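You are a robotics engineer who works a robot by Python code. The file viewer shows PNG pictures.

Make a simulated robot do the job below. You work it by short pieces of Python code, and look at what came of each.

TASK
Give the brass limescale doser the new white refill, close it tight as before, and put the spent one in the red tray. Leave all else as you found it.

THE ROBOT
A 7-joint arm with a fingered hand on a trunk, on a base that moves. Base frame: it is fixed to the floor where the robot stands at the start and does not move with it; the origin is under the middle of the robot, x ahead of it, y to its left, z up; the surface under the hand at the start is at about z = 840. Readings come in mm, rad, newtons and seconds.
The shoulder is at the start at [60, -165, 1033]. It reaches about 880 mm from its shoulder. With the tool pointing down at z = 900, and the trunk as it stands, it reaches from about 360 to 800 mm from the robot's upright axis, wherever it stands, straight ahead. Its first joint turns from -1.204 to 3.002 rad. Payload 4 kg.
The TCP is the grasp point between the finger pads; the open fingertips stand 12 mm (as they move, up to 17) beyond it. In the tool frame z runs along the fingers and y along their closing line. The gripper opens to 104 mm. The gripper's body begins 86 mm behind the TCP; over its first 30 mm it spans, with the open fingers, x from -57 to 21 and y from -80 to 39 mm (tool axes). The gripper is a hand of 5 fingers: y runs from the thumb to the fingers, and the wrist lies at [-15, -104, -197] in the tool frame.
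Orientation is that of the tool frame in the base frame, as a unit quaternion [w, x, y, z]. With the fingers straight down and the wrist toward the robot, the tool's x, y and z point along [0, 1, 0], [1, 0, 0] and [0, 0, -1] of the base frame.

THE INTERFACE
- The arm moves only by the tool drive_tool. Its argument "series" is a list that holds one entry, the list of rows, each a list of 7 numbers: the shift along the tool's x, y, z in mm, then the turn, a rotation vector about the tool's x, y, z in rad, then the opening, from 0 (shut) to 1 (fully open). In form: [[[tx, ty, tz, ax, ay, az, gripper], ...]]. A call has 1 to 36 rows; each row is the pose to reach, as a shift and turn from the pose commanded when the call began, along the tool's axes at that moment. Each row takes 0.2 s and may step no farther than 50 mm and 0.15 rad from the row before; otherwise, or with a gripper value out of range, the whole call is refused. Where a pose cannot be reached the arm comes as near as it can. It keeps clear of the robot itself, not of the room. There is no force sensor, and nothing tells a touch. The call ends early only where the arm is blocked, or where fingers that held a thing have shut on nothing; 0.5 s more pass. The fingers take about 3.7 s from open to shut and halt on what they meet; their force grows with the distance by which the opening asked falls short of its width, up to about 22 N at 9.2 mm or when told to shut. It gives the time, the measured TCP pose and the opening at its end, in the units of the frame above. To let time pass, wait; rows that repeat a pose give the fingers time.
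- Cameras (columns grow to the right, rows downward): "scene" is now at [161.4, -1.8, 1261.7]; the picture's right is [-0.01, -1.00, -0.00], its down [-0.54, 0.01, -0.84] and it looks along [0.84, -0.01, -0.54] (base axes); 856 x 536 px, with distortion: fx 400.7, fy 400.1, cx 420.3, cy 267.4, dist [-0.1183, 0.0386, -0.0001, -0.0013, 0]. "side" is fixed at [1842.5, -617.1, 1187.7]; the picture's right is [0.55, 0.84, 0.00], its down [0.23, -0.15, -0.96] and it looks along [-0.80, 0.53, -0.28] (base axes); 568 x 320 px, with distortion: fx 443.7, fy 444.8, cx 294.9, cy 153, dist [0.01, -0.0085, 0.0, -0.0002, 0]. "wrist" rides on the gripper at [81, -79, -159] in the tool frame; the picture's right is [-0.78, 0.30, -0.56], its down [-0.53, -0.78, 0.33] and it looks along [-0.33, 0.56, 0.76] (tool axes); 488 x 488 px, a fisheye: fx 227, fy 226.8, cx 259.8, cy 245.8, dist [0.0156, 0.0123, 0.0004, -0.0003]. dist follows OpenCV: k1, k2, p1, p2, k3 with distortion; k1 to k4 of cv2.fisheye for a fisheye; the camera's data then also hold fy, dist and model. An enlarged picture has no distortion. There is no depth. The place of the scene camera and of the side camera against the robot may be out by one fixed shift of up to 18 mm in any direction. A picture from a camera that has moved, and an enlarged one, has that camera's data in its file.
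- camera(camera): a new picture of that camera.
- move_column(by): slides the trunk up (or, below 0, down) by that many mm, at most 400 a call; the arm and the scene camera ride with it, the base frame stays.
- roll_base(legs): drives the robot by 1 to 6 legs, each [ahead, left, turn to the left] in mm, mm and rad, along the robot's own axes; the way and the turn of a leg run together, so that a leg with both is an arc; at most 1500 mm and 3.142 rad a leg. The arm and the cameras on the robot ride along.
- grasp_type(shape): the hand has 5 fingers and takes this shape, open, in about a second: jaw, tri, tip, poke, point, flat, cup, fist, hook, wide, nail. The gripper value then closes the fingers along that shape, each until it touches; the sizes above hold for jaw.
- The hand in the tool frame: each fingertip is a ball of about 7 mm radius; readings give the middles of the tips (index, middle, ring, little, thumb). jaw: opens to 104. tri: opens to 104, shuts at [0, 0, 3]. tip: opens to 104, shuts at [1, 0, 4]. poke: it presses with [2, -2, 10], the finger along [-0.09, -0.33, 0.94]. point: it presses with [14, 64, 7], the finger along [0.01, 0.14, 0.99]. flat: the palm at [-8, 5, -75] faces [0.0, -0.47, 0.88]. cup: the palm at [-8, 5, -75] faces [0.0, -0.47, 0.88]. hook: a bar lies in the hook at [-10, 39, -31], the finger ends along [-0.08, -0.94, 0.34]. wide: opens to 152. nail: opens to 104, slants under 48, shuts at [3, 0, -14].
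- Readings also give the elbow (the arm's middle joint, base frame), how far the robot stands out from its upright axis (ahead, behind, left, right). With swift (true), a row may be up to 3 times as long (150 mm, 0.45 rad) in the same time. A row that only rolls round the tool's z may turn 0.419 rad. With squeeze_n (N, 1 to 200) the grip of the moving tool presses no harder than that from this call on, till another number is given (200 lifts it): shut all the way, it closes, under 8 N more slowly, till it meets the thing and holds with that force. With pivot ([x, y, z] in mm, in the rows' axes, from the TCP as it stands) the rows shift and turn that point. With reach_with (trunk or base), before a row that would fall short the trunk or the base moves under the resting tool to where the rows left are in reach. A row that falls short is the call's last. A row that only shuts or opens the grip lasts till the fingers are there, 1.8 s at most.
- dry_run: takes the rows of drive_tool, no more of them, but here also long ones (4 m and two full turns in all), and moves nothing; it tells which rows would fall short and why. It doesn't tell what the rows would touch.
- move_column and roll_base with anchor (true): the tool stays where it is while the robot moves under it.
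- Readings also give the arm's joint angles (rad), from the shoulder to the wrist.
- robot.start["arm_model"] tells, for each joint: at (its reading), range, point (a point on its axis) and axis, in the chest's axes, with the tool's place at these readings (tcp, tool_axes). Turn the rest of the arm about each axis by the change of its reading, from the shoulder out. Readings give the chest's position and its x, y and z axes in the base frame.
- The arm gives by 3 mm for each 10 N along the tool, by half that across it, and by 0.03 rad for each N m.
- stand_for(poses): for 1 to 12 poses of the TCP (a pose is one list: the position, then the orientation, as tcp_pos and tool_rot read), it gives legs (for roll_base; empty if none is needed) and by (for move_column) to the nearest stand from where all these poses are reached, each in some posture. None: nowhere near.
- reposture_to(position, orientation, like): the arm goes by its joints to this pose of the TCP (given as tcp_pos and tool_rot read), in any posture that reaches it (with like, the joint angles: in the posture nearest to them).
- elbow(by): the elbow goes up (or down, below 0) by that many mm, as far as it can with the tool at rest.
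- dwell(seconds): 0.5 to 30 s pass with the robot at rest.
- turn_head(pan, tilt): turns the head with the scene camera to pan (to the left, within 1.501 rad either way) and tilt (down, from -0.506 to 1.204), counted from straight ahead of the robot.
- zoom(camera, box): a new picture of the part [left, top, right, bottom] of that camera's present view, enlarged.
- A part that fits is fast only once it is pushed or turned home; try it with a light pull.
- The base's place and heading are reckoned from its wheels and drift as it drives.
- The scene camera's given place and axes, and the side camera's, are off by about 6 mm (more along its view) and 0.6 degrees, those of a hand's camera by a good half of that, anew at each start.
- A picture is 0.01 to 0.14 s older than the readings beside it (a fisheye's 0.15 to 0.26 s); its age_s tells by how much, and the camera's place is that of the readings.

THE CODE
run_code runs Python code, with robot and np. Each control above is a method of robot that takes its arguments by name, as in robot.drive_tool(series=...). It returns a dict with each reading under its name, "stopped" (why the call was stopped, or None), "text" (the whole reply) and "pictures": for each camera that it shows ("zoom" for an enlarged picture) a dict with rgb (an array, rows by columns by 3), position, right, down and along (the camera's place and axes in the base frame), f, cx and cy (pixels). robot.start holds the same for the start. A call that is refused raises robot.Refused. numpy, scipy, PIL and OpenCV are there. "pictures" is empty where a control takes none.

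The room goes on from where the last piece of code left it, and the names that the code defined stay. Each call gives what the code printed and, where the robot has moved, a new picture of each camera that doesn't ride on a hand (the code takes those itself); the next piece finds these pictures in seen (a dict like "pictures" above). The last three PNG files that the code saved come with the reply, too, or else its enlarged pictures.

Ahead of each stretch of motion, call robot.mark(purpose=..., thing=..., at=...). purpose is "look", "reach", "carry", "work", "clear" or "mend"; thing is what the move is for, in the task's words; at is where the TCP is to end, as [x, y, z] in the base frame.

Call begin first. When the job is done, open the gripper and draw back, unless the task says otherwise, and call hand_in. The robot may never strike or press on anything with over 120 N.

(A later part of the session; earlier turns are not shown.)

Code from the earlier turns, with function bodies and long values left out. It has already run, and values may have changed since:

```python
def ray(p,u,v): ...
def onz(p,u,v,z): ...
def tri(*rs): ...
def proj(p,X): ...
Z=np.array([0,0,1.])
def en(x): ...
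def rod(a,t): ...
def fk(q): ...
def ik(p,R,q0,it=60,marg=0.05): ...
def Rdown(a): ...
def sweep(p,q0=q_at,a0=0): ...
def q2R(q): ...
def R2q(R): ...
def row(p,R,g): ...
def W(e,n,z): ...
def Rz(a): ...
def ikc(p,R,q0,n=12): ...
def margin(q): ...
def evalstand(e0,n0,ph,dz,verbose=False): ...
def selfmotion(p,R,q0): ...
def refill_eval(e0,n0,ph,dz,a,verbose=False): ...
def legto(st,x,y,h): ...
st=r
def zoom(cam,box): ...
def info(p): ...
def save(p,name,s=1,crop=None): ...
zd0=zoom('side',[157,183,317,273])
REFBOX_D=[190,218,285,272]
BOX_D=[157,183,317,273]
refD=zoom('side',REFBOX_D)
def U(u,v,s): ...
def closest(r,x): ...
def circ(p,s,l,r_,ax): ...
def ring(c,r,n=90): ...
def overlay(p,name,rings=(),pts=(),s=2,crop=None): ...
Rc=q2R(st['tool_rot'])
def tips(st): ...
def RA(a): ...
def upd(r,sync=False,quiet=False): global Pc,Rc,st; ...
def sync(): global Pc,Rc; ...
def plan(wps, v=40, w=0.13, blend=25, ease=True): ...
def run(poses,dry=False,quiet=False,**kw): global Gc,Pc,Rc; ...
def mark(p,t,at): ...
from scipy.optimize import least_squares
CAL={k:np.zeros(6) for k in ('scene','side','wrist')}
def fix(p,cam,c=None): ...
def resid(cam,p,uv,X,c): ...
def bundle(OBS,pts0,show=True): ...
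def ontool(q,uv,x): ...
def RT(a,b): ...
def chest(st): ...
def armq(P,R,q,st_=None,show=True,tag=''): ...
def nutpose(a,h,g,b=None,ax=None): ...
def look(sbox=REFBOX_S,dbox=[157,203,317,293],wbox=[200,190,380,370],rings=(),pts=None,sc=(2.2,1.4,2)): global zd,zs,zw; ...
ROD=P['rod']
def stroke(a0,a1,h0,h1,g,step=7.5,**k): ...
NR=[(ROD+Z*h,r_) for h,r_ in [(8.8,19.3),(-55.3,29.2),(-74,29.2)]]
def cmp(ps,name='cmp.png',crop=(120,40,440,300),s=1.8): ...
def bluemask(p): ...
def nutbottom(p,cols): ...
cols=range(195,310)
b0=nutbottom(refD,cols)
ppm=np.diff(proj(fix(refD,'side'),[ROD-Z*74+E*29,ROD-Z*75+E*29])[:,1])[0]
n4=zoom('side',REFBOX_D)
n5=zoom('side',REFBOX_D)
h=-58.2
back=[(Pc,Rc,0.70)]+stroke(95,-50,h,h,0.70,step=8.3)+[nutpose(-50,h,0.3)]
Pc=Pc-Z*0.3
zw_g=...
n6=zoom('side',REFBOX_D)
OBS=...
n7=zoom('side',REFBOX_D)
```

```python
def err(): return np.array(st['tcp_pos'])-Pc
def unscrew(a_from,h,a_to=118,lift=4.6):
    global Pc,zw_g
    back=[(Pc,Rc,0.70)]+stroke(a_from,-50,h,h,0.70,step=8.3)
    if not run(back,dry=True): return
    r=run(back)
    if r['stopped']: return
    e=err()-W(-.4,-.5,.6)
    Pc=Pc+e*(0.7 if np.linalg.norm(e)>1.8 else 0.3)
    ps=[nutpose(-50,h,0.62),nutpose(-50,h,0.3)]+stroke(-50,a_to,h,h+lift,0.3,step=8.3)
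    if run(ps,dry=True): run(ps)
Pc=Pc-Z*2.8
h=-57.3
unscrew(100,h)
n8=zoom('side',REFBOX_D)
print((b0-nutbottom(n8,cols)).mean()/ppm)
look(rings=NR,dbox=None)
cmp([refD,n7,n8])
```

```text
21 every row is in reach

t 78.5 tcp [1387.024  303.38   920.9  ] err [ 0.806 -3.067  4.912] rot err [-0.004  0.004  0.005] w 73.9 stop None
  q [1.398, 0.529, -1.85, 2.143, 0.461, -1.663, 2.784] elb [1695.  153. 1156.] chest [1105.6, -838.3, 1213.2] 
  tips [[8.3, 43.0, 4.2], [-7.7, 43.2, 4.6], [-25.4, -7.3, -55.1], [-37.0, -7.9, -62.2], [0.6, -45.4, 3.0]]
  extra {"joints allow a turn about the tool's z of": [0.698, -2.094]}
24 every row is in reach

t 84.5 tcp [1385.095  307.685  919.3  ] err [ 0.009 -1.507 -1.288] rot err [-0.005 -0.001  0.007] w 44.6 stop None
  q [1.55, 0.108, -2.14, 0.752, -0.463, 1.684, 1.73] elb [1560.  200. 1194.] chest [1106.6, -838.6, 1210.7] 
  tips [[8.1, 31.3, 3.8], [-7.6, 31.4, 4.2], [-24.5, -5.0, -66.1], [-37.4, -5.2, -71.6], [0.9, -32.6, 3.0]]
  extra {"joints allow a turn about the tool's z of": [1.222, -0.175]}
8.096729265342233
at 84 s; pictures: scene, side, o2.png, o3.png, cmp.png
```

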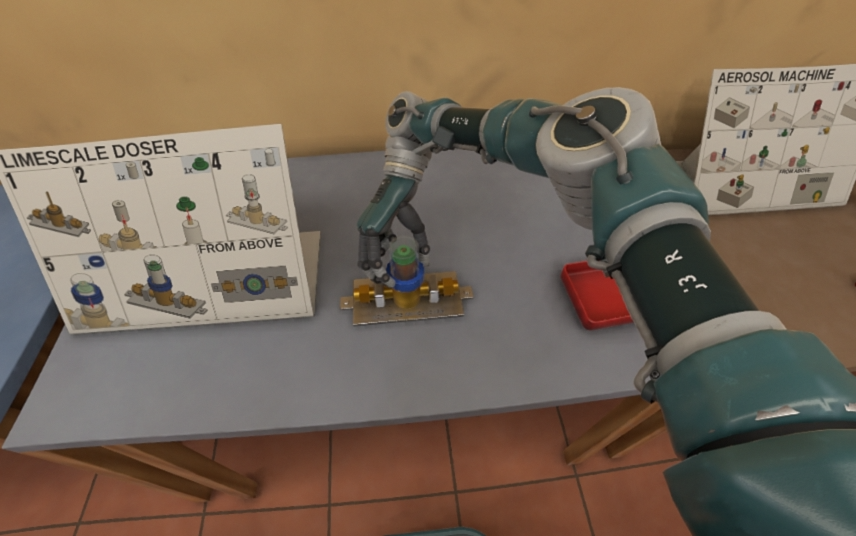

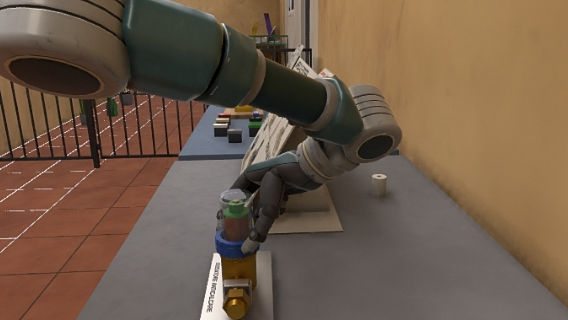

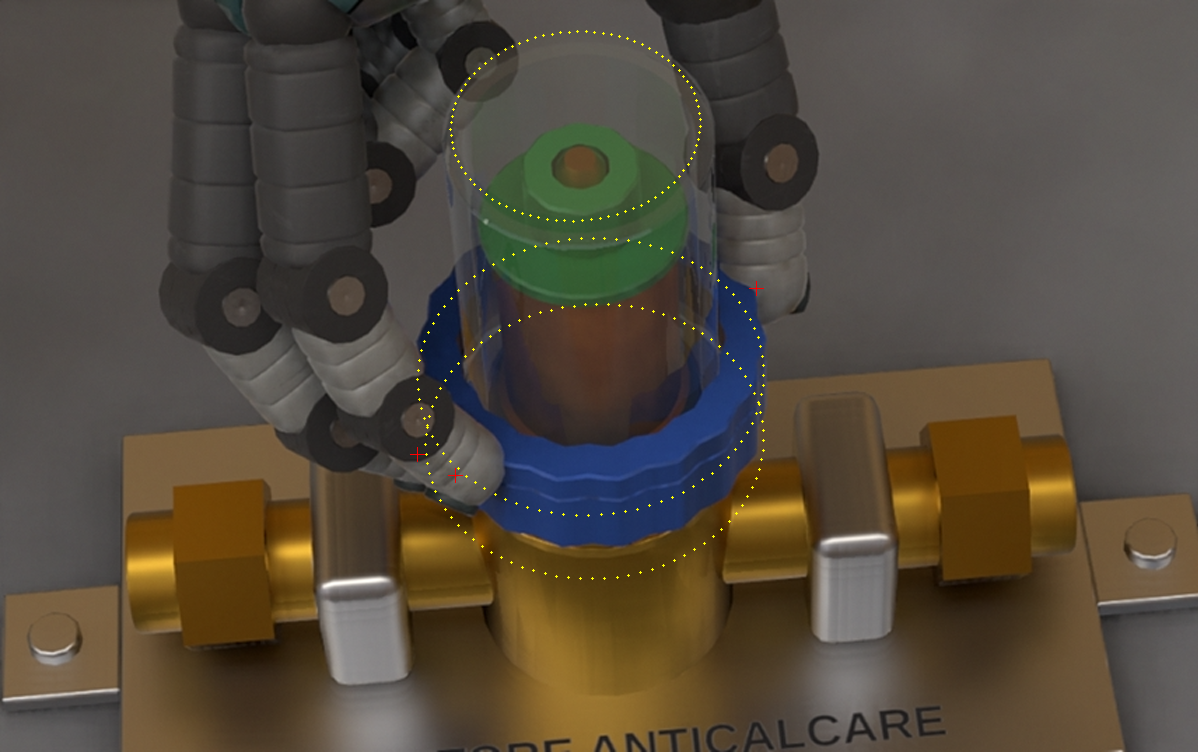

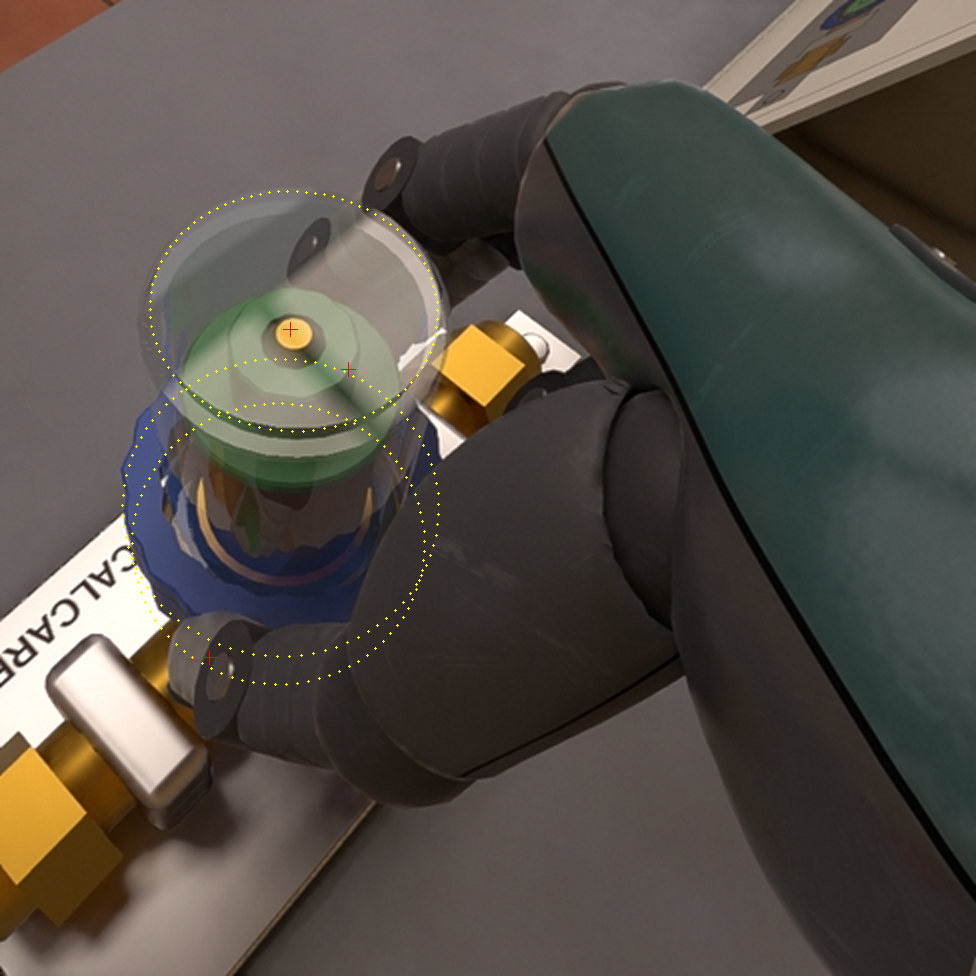

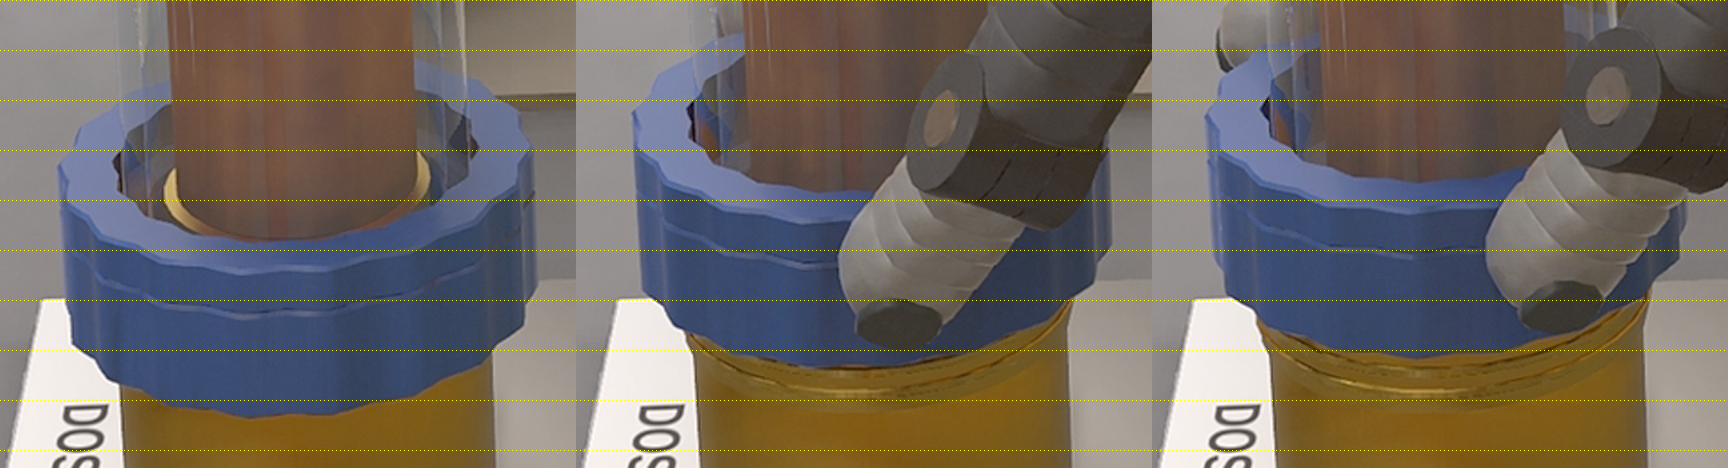

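```python
zd=zoom('side',BOX_D)
cmp([zd0,zd],crop=(180,0,400,319),s=3.4)
```

```text
at 84 s; pictures: cmp.png
```

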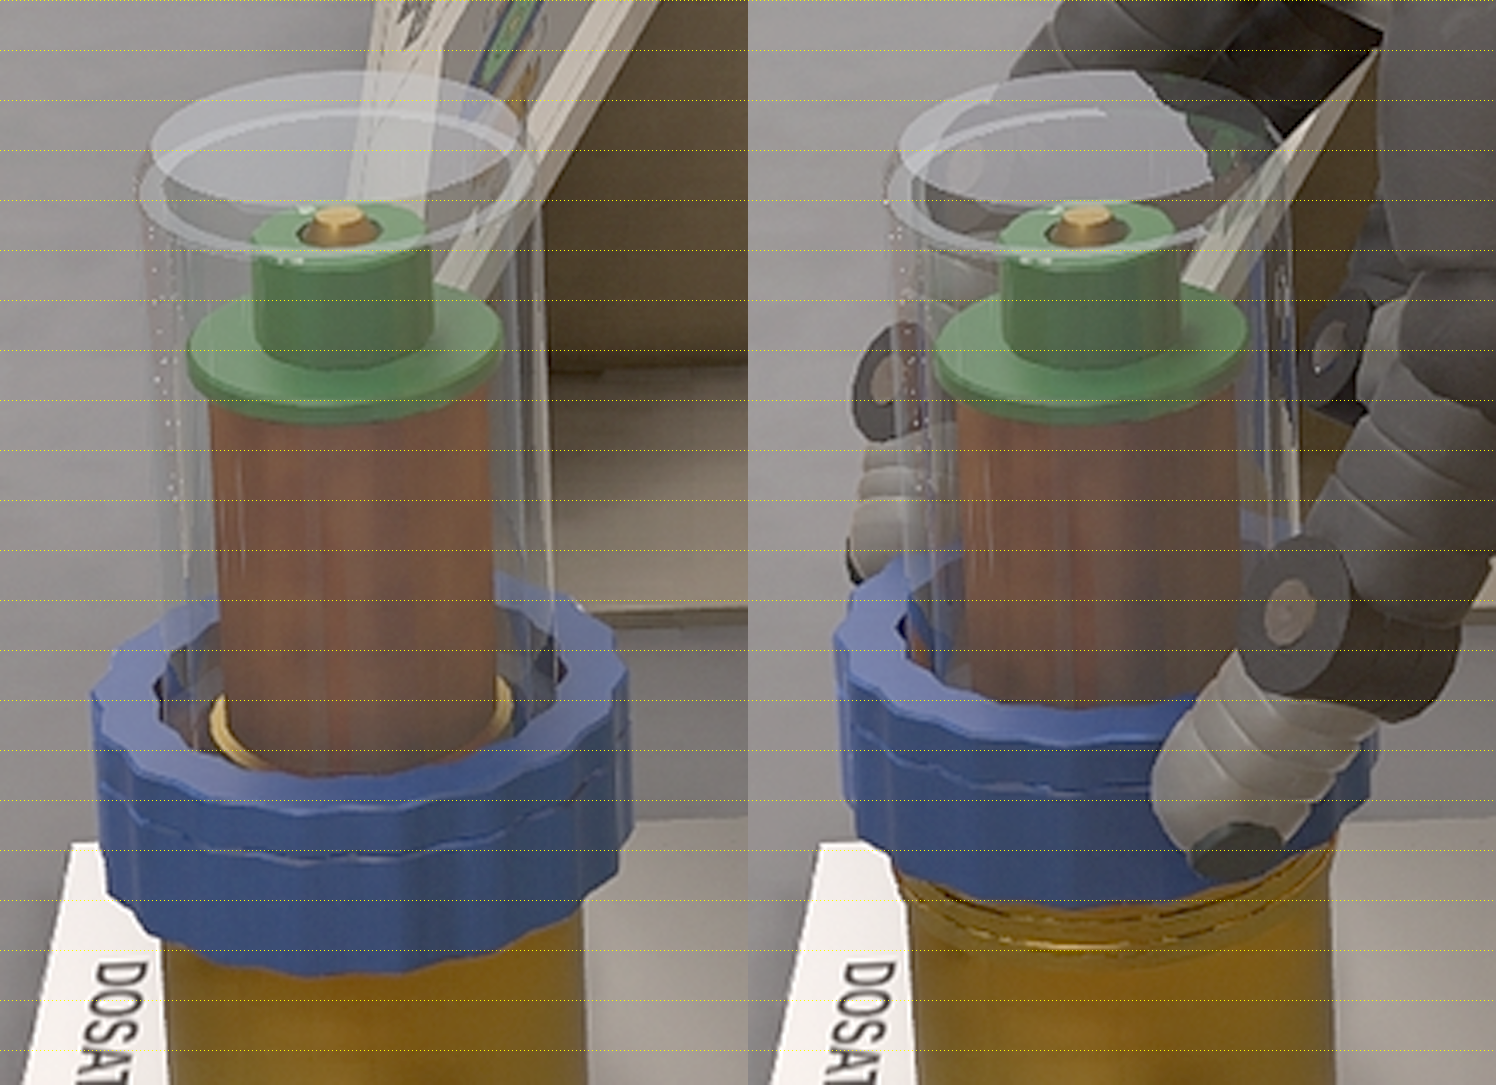

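```python
OBS+=[('wrist',zw,U(294,333,2),'rod',.8),('scene',zs,U(579,159,1.4),'rod',.7)]
h=-55.6
unscrew(118,h)
n9=zoom('side',REFBOX_D)
print((b0-nutbottom(n9,cols)).mean()/ppm)
look(rings=NR,dbox=None)
cmp([refD,n8,n9])
```

```text
23 every row is in reach

t 90.3 tcp [1384.036  307.327  919.2  ] err [-2.182  0.879  1.512] rot err [-0.004  0.004  0.002] w 73.2 stop None
  q [1.492, 0.492, -1.95, 2.133, 0.513, -1.618, 2.869] elb [1684.  164. 1182.] chest [1105.7, -839.7, 1212.6] 
  tips [[9.3, 42.7, 4.3], [-9.2, 43.5, 3.9], [-25.8, -6.9, -54.5], [-36.4, -7.7, -62.7], [0.3, -45.3, 3.0]]
  extra {"joints allow a turn about the tool's z of": [0.698, -2.094]}
24 every row is in reach

t 97.0 tcp [1385.038  309.025  921.5  ] err [-0.048 -0.167 -0.788] rot err [-0.005  0.005  0.005] w 44.9 stop None
  q [1.543, 0.113, -2.117, 0.745, -0.48, 1.691, 1.731] elb [1561.  195. 1193.] chest [1105.3, -838.2, 1212.1] 
  tips [[8.8, 30.8, 3.9], [-8.8, 31.3, 4.5], [-25.6, -3.5, -65.9], [-37.5, -4.5, -71.1], [-0.5, -33.3, 2.5]]
  extra {"joints allow a turn about the tool's z of": [1.222, -0.175]}
12.331544366787979
at 97 s; pictures: scene, side, o2.png, o3.png, cmp.png
```

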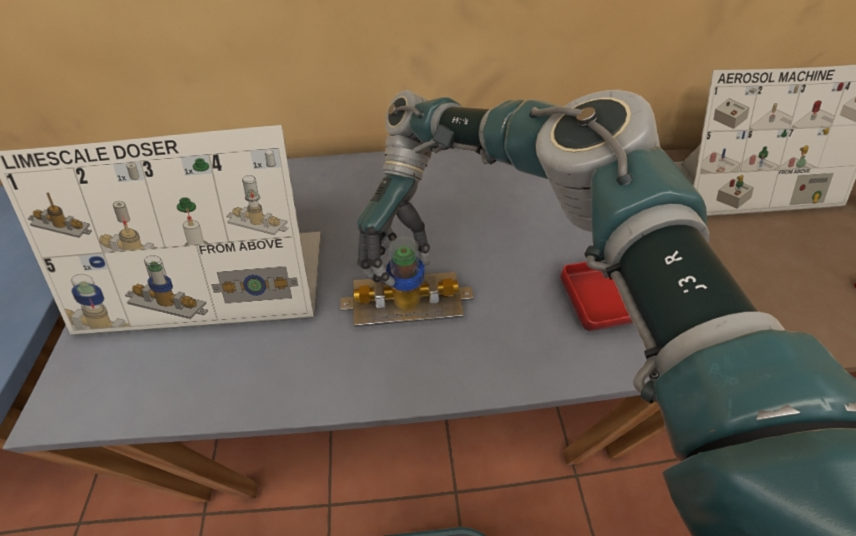

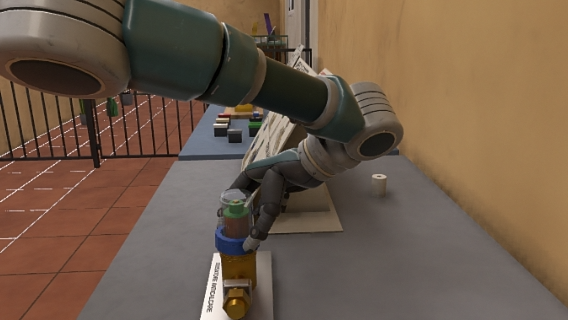

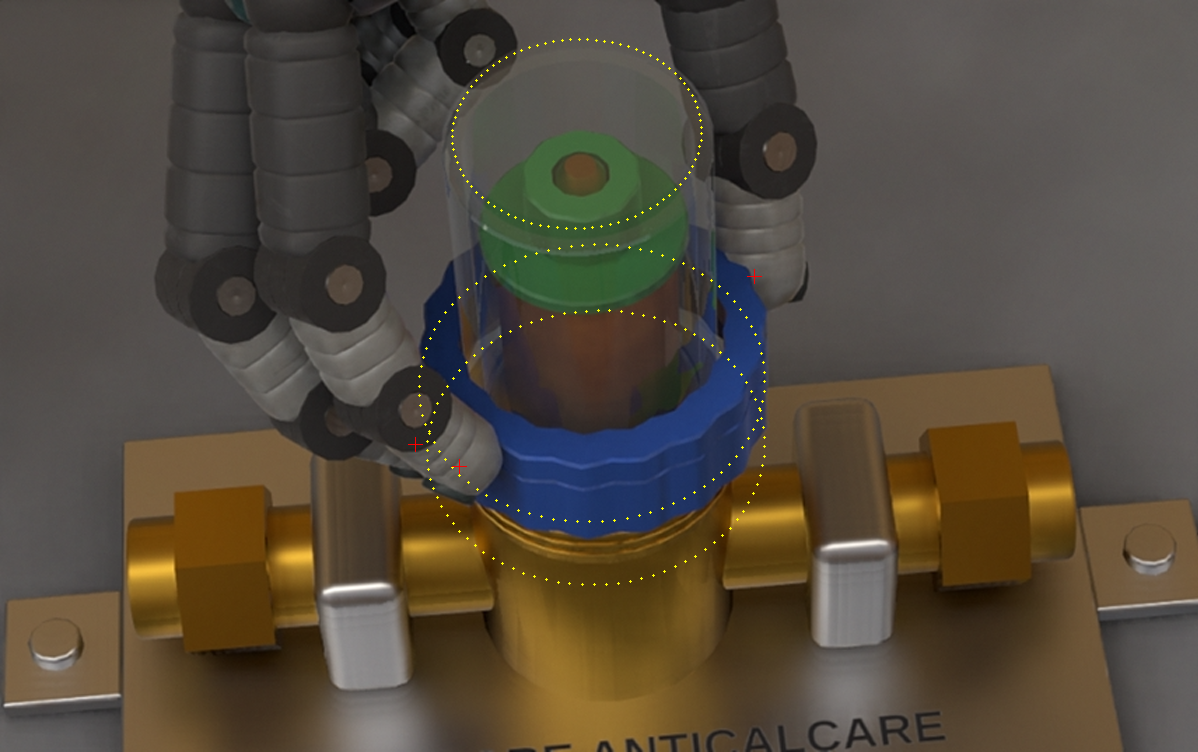

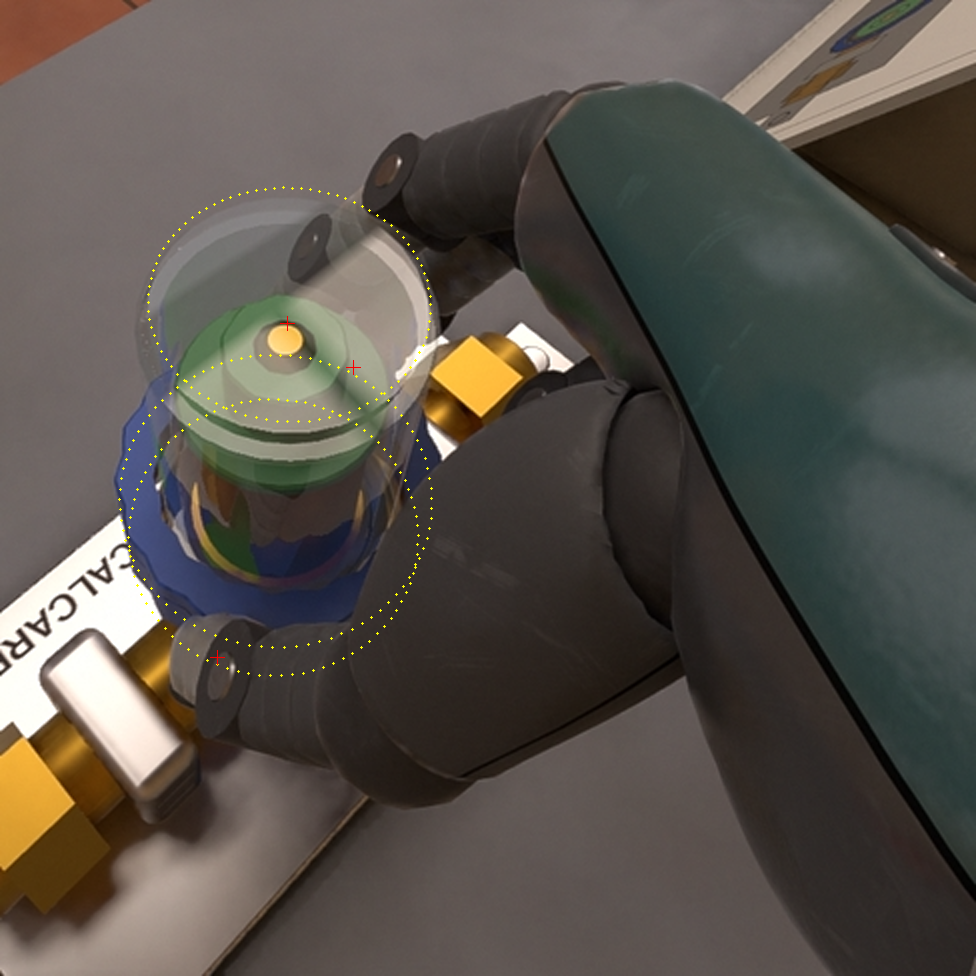

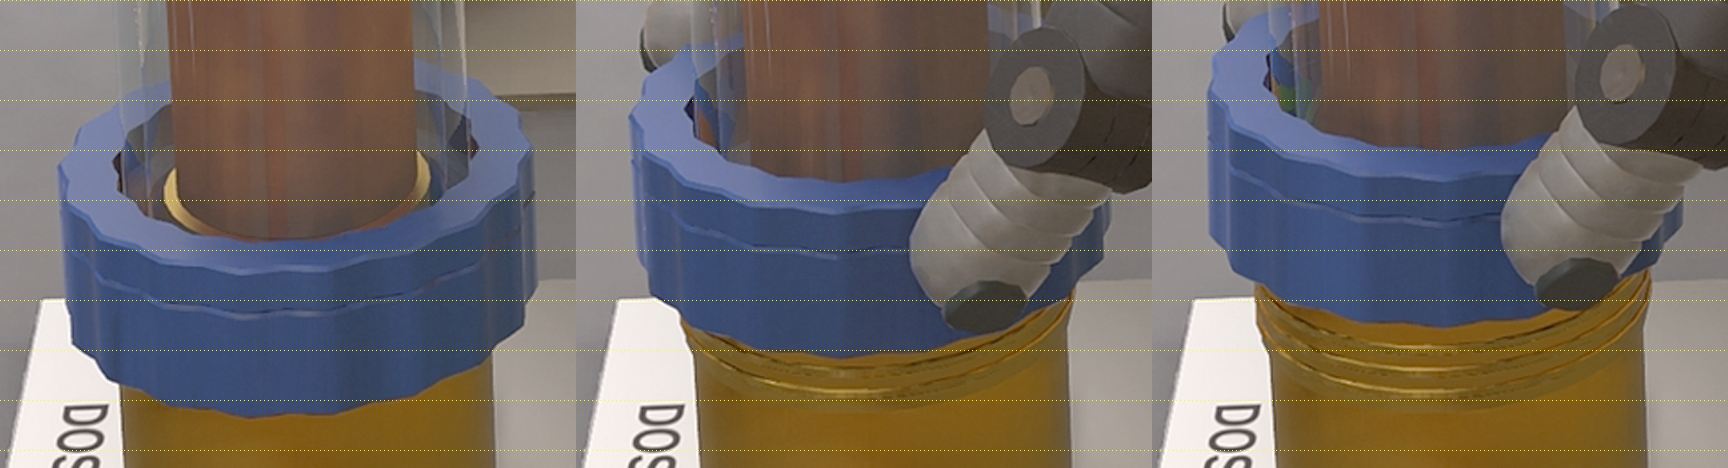

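```python
OBS+=[('wrist',zw,U(285,339,2),'rod',.8),('scene',zs,U(580,166,1.4),'rod',.7)]
C,P=bundle(OBS,{'rod':ROD});CAL.update(C);ROD2=P['rod']
NUTXY=W(1570,200,0)
mark('carry','blue ring nut',NUTXY+Z*857)
ps=plan([nutpose(118,-42,.3)+(6,),nutpose(95,32,.3)+(9,)])
if run(ps,dry=True): r=run(ps)
look(sbox=[330,195,482,315],dbox=[137,150,337,290],rings=[(ROD2+Z*8.8,19.3)])
```

```text
side tip [0.157 0.159]
side tip [-0.093 -0.165]
side tip [ 0.472 -0.419]
side rod [-0.057  0.099]
scene tip [ 0.396 -0.765]
scene rod [-0.078  0.05 ]
scene rod [-0.076 -0.106]
wrist tip [0.097 0.269]
wrist tip [0.234 0.136]
wrist tip [ 0.874 -0.196]
wrist rod [-0.112  0.511]
wrist rod [ 1.813 -2.336]
wrist rod [ 0.17  -1.053]
scene rod [0.055 0.056]
wrist rod [-1.178 -0.009]
scene rod [0.202 0.061]
wrist rod [-1.785 -0.293]
side tip [-0.228  0.052]
wrist rod [0.185 0.535]
scene rod [0.171 0.147]
wrist rod [0.307 0.62 ]
scene rod [ 0.062 -0.081]
wrist rod [-0.609 -0.046]
scene rod [-0.091  0.041]
scene tip [0.029 0.518]
wrist rod [-0.51 -0.54]
scene rod [-0.063 -0.028]
scene tip [-0.896  0.438]
wrist rod [0.108 0.516]
scene rod [-0.131  0.054]
wrist rod [ 0.762 -1.238]
scene rod [-0.052  0.113]
scene [-6.012  2.187  0.862 -0.015 -0.012  0.001]
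side [ -0.489  -4.941 -14.441  -0.012  -0.011   0.005]
wrist [ 0.091 -0.555  3.469 -0.001  0.012 -0.005]
rod [1385.533  307.693  970.112] +- [0.277 0.241 0.44 ]
11 every row is in reach

t 99.6 tcp [1386.222  308.539 1004.6  ] err [ 0.543 -0.704 -0.688] rot err [-0.005  0.005  0.004] w 44.9 stop None
  q [1.738, 0.368, -2.075, 1.11, -0.37, 1.415, 2.103] elb [1646.  178. 1256.] chest [1106.3, -839.6, 1211.5] 
  tips [[8.8, 30.8, 3.9], [-8.8, 31.3, 4.5], [-25.6, -3.5, -65.9], [-37.5, -4.5, -71.1], [-0.5, -33.3, 2.5]]
  extra {"joints allow a turn about the tool's z of": [0.873, -0.698]}
at 100 s; pictures: scene, side, o1.png, o2.png, o3.png
```

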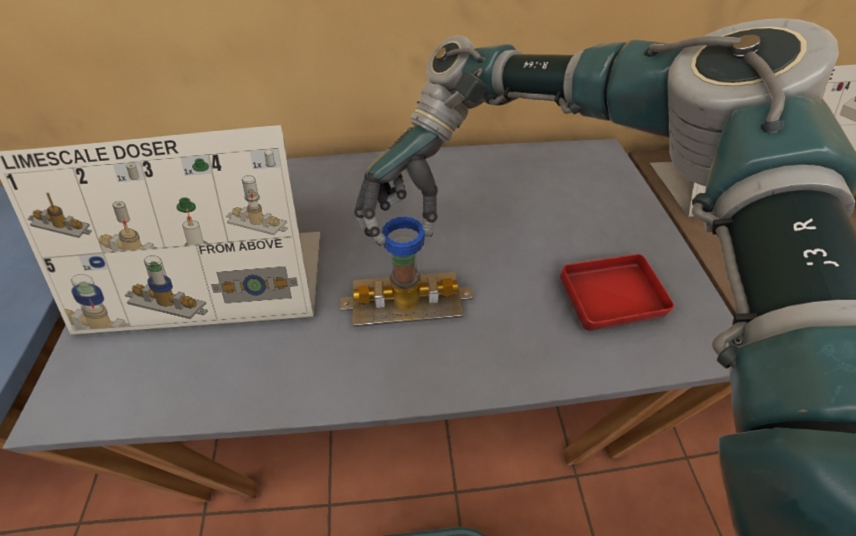

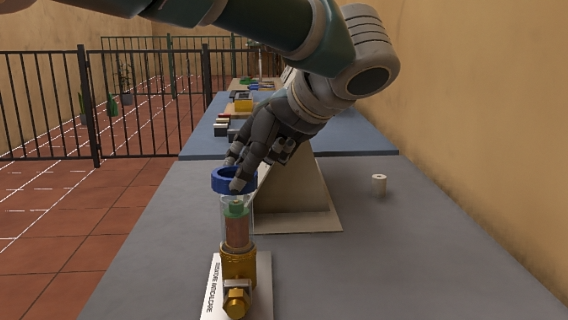

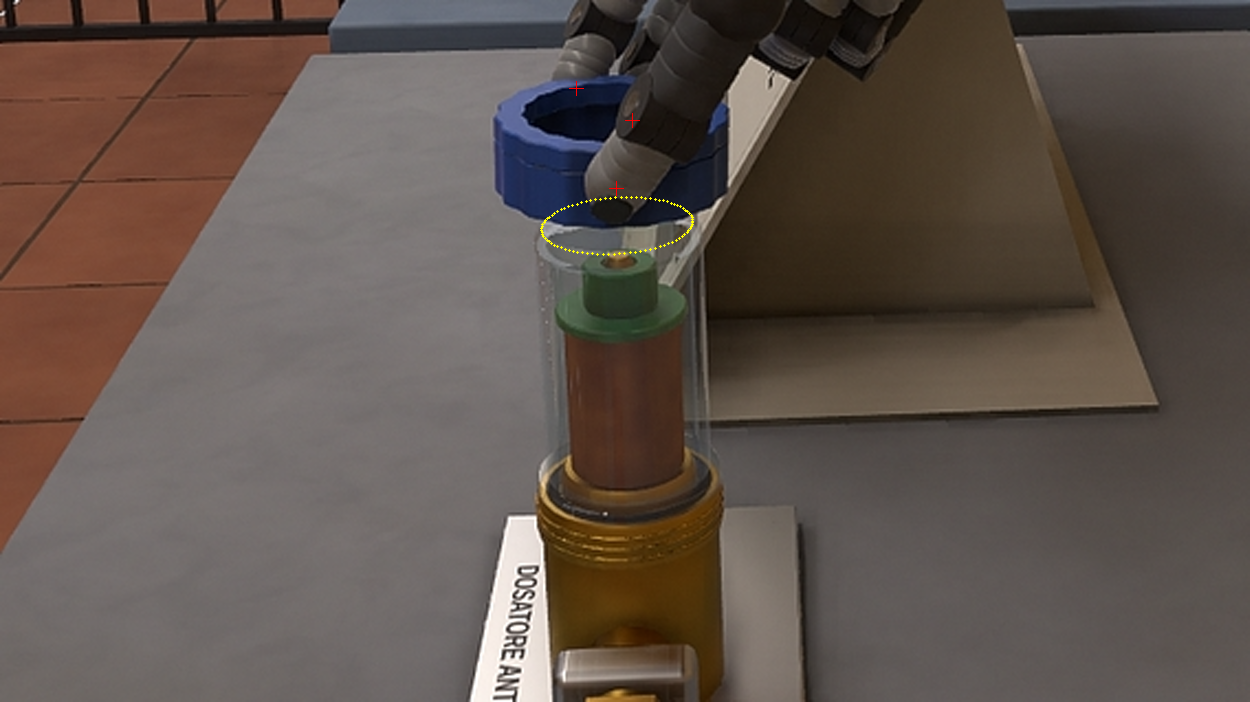

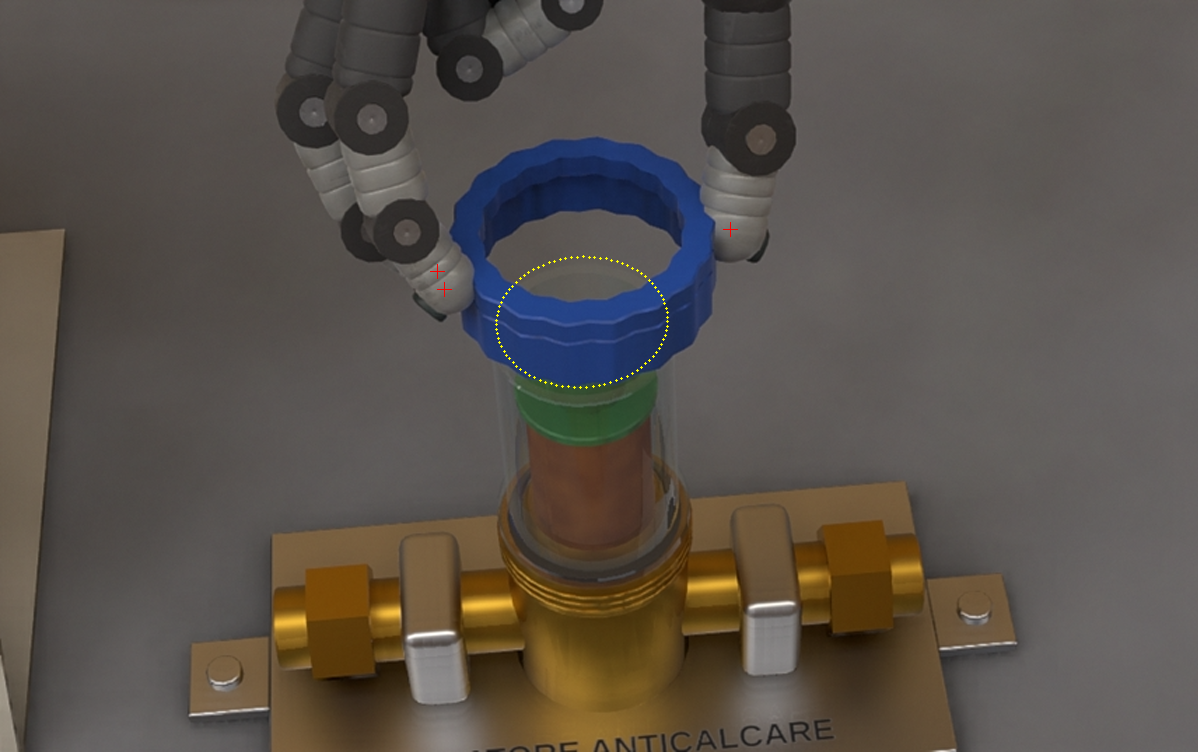

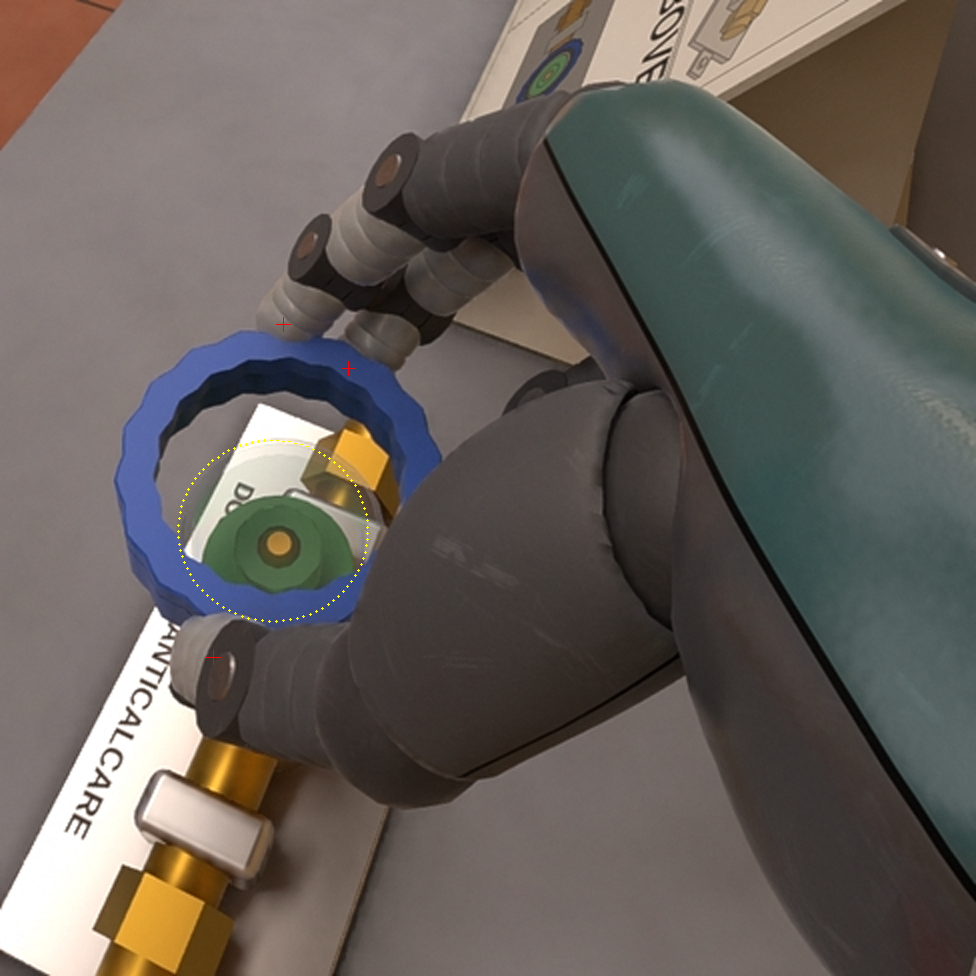

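```python
ROD=ROD2
OBS+=[('wrist',zw,U(279,542,2),'rod',.8),('scene',zs,U(735,229,1.4),tips(st)[4],1.0),('side',zd,U(616,187,2.2),tips(st)[4],1.0)]
refCup=zoom('side',REFBOX_D);refCupS=zs
qd,qs,qw=fix(zd,'side'),fix(zs,'scene'),fix(zw,'wrist')
for n,a,b in [('foot',(1157,404),(64,229)),('plate',(794,506),(272,534))]:
    x,e=tri(ray(qd,*U(*a,2.2)),ray(qs,*U(*b,1.4)));print(n,en(x),e)
x,e=tri(ray(qd,*U(507,517,2.2)),ray(qw,*U(259,403,2)));print('plate front',en(x),e)
x,e=tri(ray(qd,*U(311,56,2.2)),ray(fix(seen['scene'],'scene'),5,446));print('corner',en(x),e)
# ring in hand
def ring3(c,u,r,n=180):
    u=np.array(u)/np.linalg.norm(u);a=np.cross(u,[1,0,0]);a/=np.linalg.norm(a);b=np.cross(u,a)
    t=np.linspace(0,2*np.pi,n,endpoint=False)[:,None];return c+r*(a*np.cos(t)+b*np.sin(t))
def fitpart(obs,c0,tiltsig=.05,fixz=None):
    # obs: (fixed cam, scale, height along axis, radius, [pixels])
    def f(x):
        u=np.array([x[3],x[4],1.]);u/=np.linalg.norm(u);out=[]
        for q,s,h,r_,px in obs:
            uv=proj(q,ring3(x[:3]+u*h,u,r_,360));k=((x[:3]-q['position'])@q['along'])/q['f']
            for p in px:
                p=np.array(U(*p,s))
                if r_==0: out+=list((uv[0]-p)*k/.25);continue
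                i=np.argmin(np.linalg.norm(uv-p,axis=1));t=uv[(i+1)%360]-uv[i-1];t/=np.linalg.norm(t)
                d=p-uv[i];out.append((t[0]*d[1]-t[1]*d[0])*k/.35)
        out+=[x[3]/tiltsig,x[4]/tiltsig]
        if fixz is not None: out.append((x[2]-fixz)/.05)
        return np.array(out)
    s=least_squares(f,np.r_[c0,0,0],x_scale=[1,1,1,.03,.03],diff_step=None)
    u=np.array([s.x[3],s.x[4],1.]);u/=np.linalg.norm(u)
    print('centre',en(s.x[:3]),'tilt deg',np.degrees(en(u)[:2]),'rms',np.sqrt(np.mean(s.fun**2))*.35)
    return s.x[:3],u
c,u=fitpart([(qs,1.4,0,29,[(590,137),(490,167),(454,230),(510,310),(590,324),(660,309),(715,240),(690,180)]),(qs,1.4,-18.7,29,[(520,371),(600,386),(665,364)]),
 (qd,2.2,0,29,[(495,122),(520,92),(560,80),(610,75),(560,150),(729,110)]),(qd,2.2,-18.7,29,[(520,214),(570,226),(660,222),(700,211)])],Pc+Z*8)
print('tcp',en(st['tcp_pos']),'tips z',tips(st)[:,2])
```

```text
foot [1232.487  476.765  844.231] [0.14, 0.14]
plate [1296.992  351.545  846.962] [0.77, 0.77]
plate front [1293.119  263.885  843.905] [2.69, 2.69]
corner [801.077 109.988 845.336] [5.04, 5.04]
centre [1387.371  307.705 1009.58 ] tilt deg [1.028 3.046] rms 0.507881341486132
tcp [1386.222  308.539 1004.6  ] tips z [1006.333  996.186 1045.662 1043.482 1002.05 ]
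at 100 s; pictures: 116_zoom.png
```

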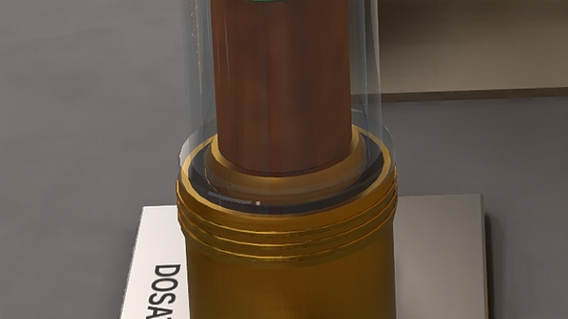

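```python
ZT=841.5
NUTXY=W(1590,400,0)
mark('carry','blue ring nut',NUTXY+Z*858)
Rn=RT(85,30)
ps=plan([(Pc+W(60,25,0),RT(92,32),.3),(NUTXY+W(-25,-10,940),Rn,.3),(NUTXY+Z*885,Rn,.3,30),(NUTXY+Z*858,Rn,.3,10)])
if run(ps,dry=True): r=run(ps)
def boxat(cam,X,w):
    p=fix(seen[cam],cam) if cam!='wrist' else None
    u,v=proj(p,X)[0];hh=w*(536/856 if cam=='scene' else 320/568)
    W_,H_=(856,536) if cam=='scene' else (568,320)
    u=np.clip(u,w/2,W_-w/2);v=np.clip(v,hh/2,H_-hh/2)
    return [u-w/2,v-hh/2,u+w/2,v+hh/2]
look(sbox=boxat('scene',Pc,132),dbox=None)
```

```text
12 would fall short: row 7, 8, 9, 10, 11, 12 (row 7: the arm is stretched; short by 8.0 mm and 0.0 rad; no clear posture reaches the last pose from here; it does with the base 100.0 mm ahead and 0.0 to the left; it does with the tool turned by [0.436, -0.297, 0.0] rad about the base axes; with reach_with the robot looks for a place from which the rows are in reach)
at 100 s; pictures: scene, side, o2.png, o3.png
```

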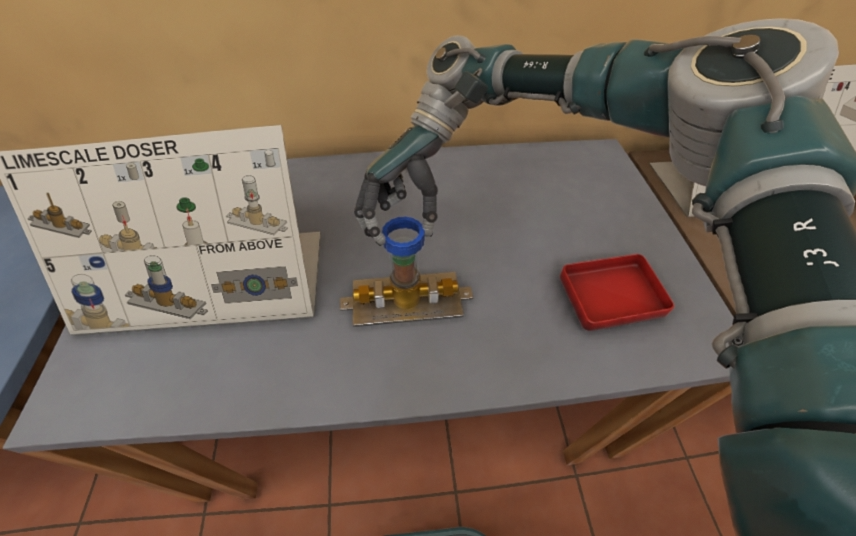

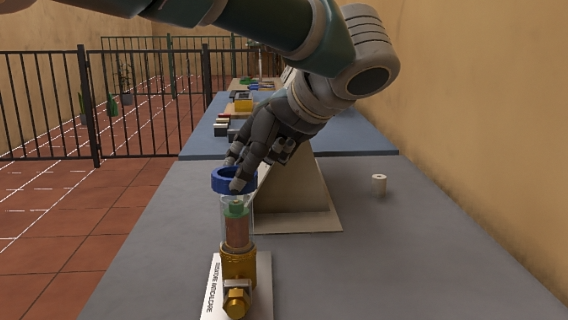

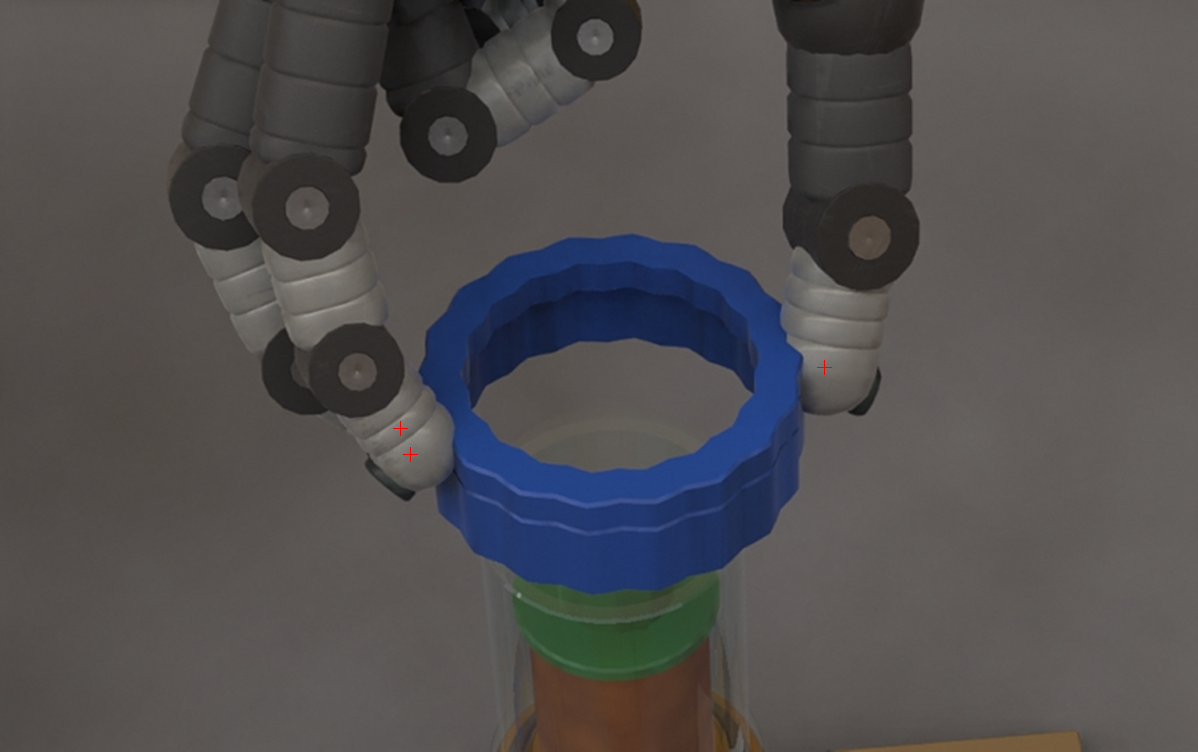

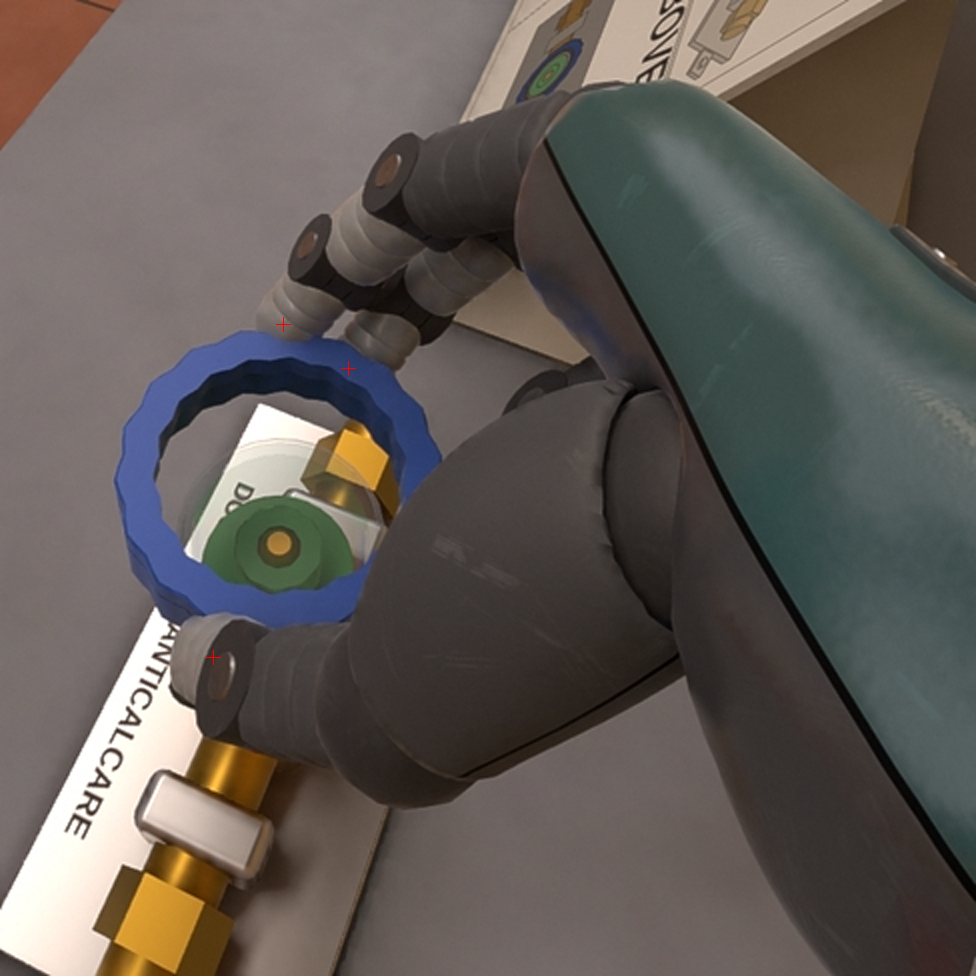

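```python
zw_nut=zw
NUTXY=W(1585,300,0)
mark('carry','blue ring nut',NUTXY+Z*858)
Rn=RT(82,30)
ps=plan([(Pc+W(60,-2,0),RT(91,32),.3),(NUTXY+W(-25,0,945),Rn,.3),(NUTXY+Z*885,Rn,.3,30),(NUTXY+Z*858,Rn,.3,10)])
if run(ps,dry=True): r=run(ps)
look(sbox=boxat('scene',Pc,132),dbox=None)
```

```text
11 every row is in reach

t 102.2 tcp [1585.416  301.074  857.1  ] err [ 0.416  1.074 -0.9  ] rot err [-0.002 -0.001  0.005] w 45.0 stop None
  q [1.515, 0.712, -2.159, 1.04, -0.449, 1.328, 1.796] elb [1746.  123. 1184.] chest [1107.3, -840.6, 1212.7] 
  tips [[8.3, 31.1, 4.0], [-8.8, 31.3, 4.5], [-25.6, -3.5, -65.9], [-37.5, -4.5, -71.1], [-0.5, -33.3, 2.5]]
  extra {"joints allow a turn about the tool's z of": [0.873, -0.698]}
at 102 s; pictures: scene, side, o2.png, o3.png
```

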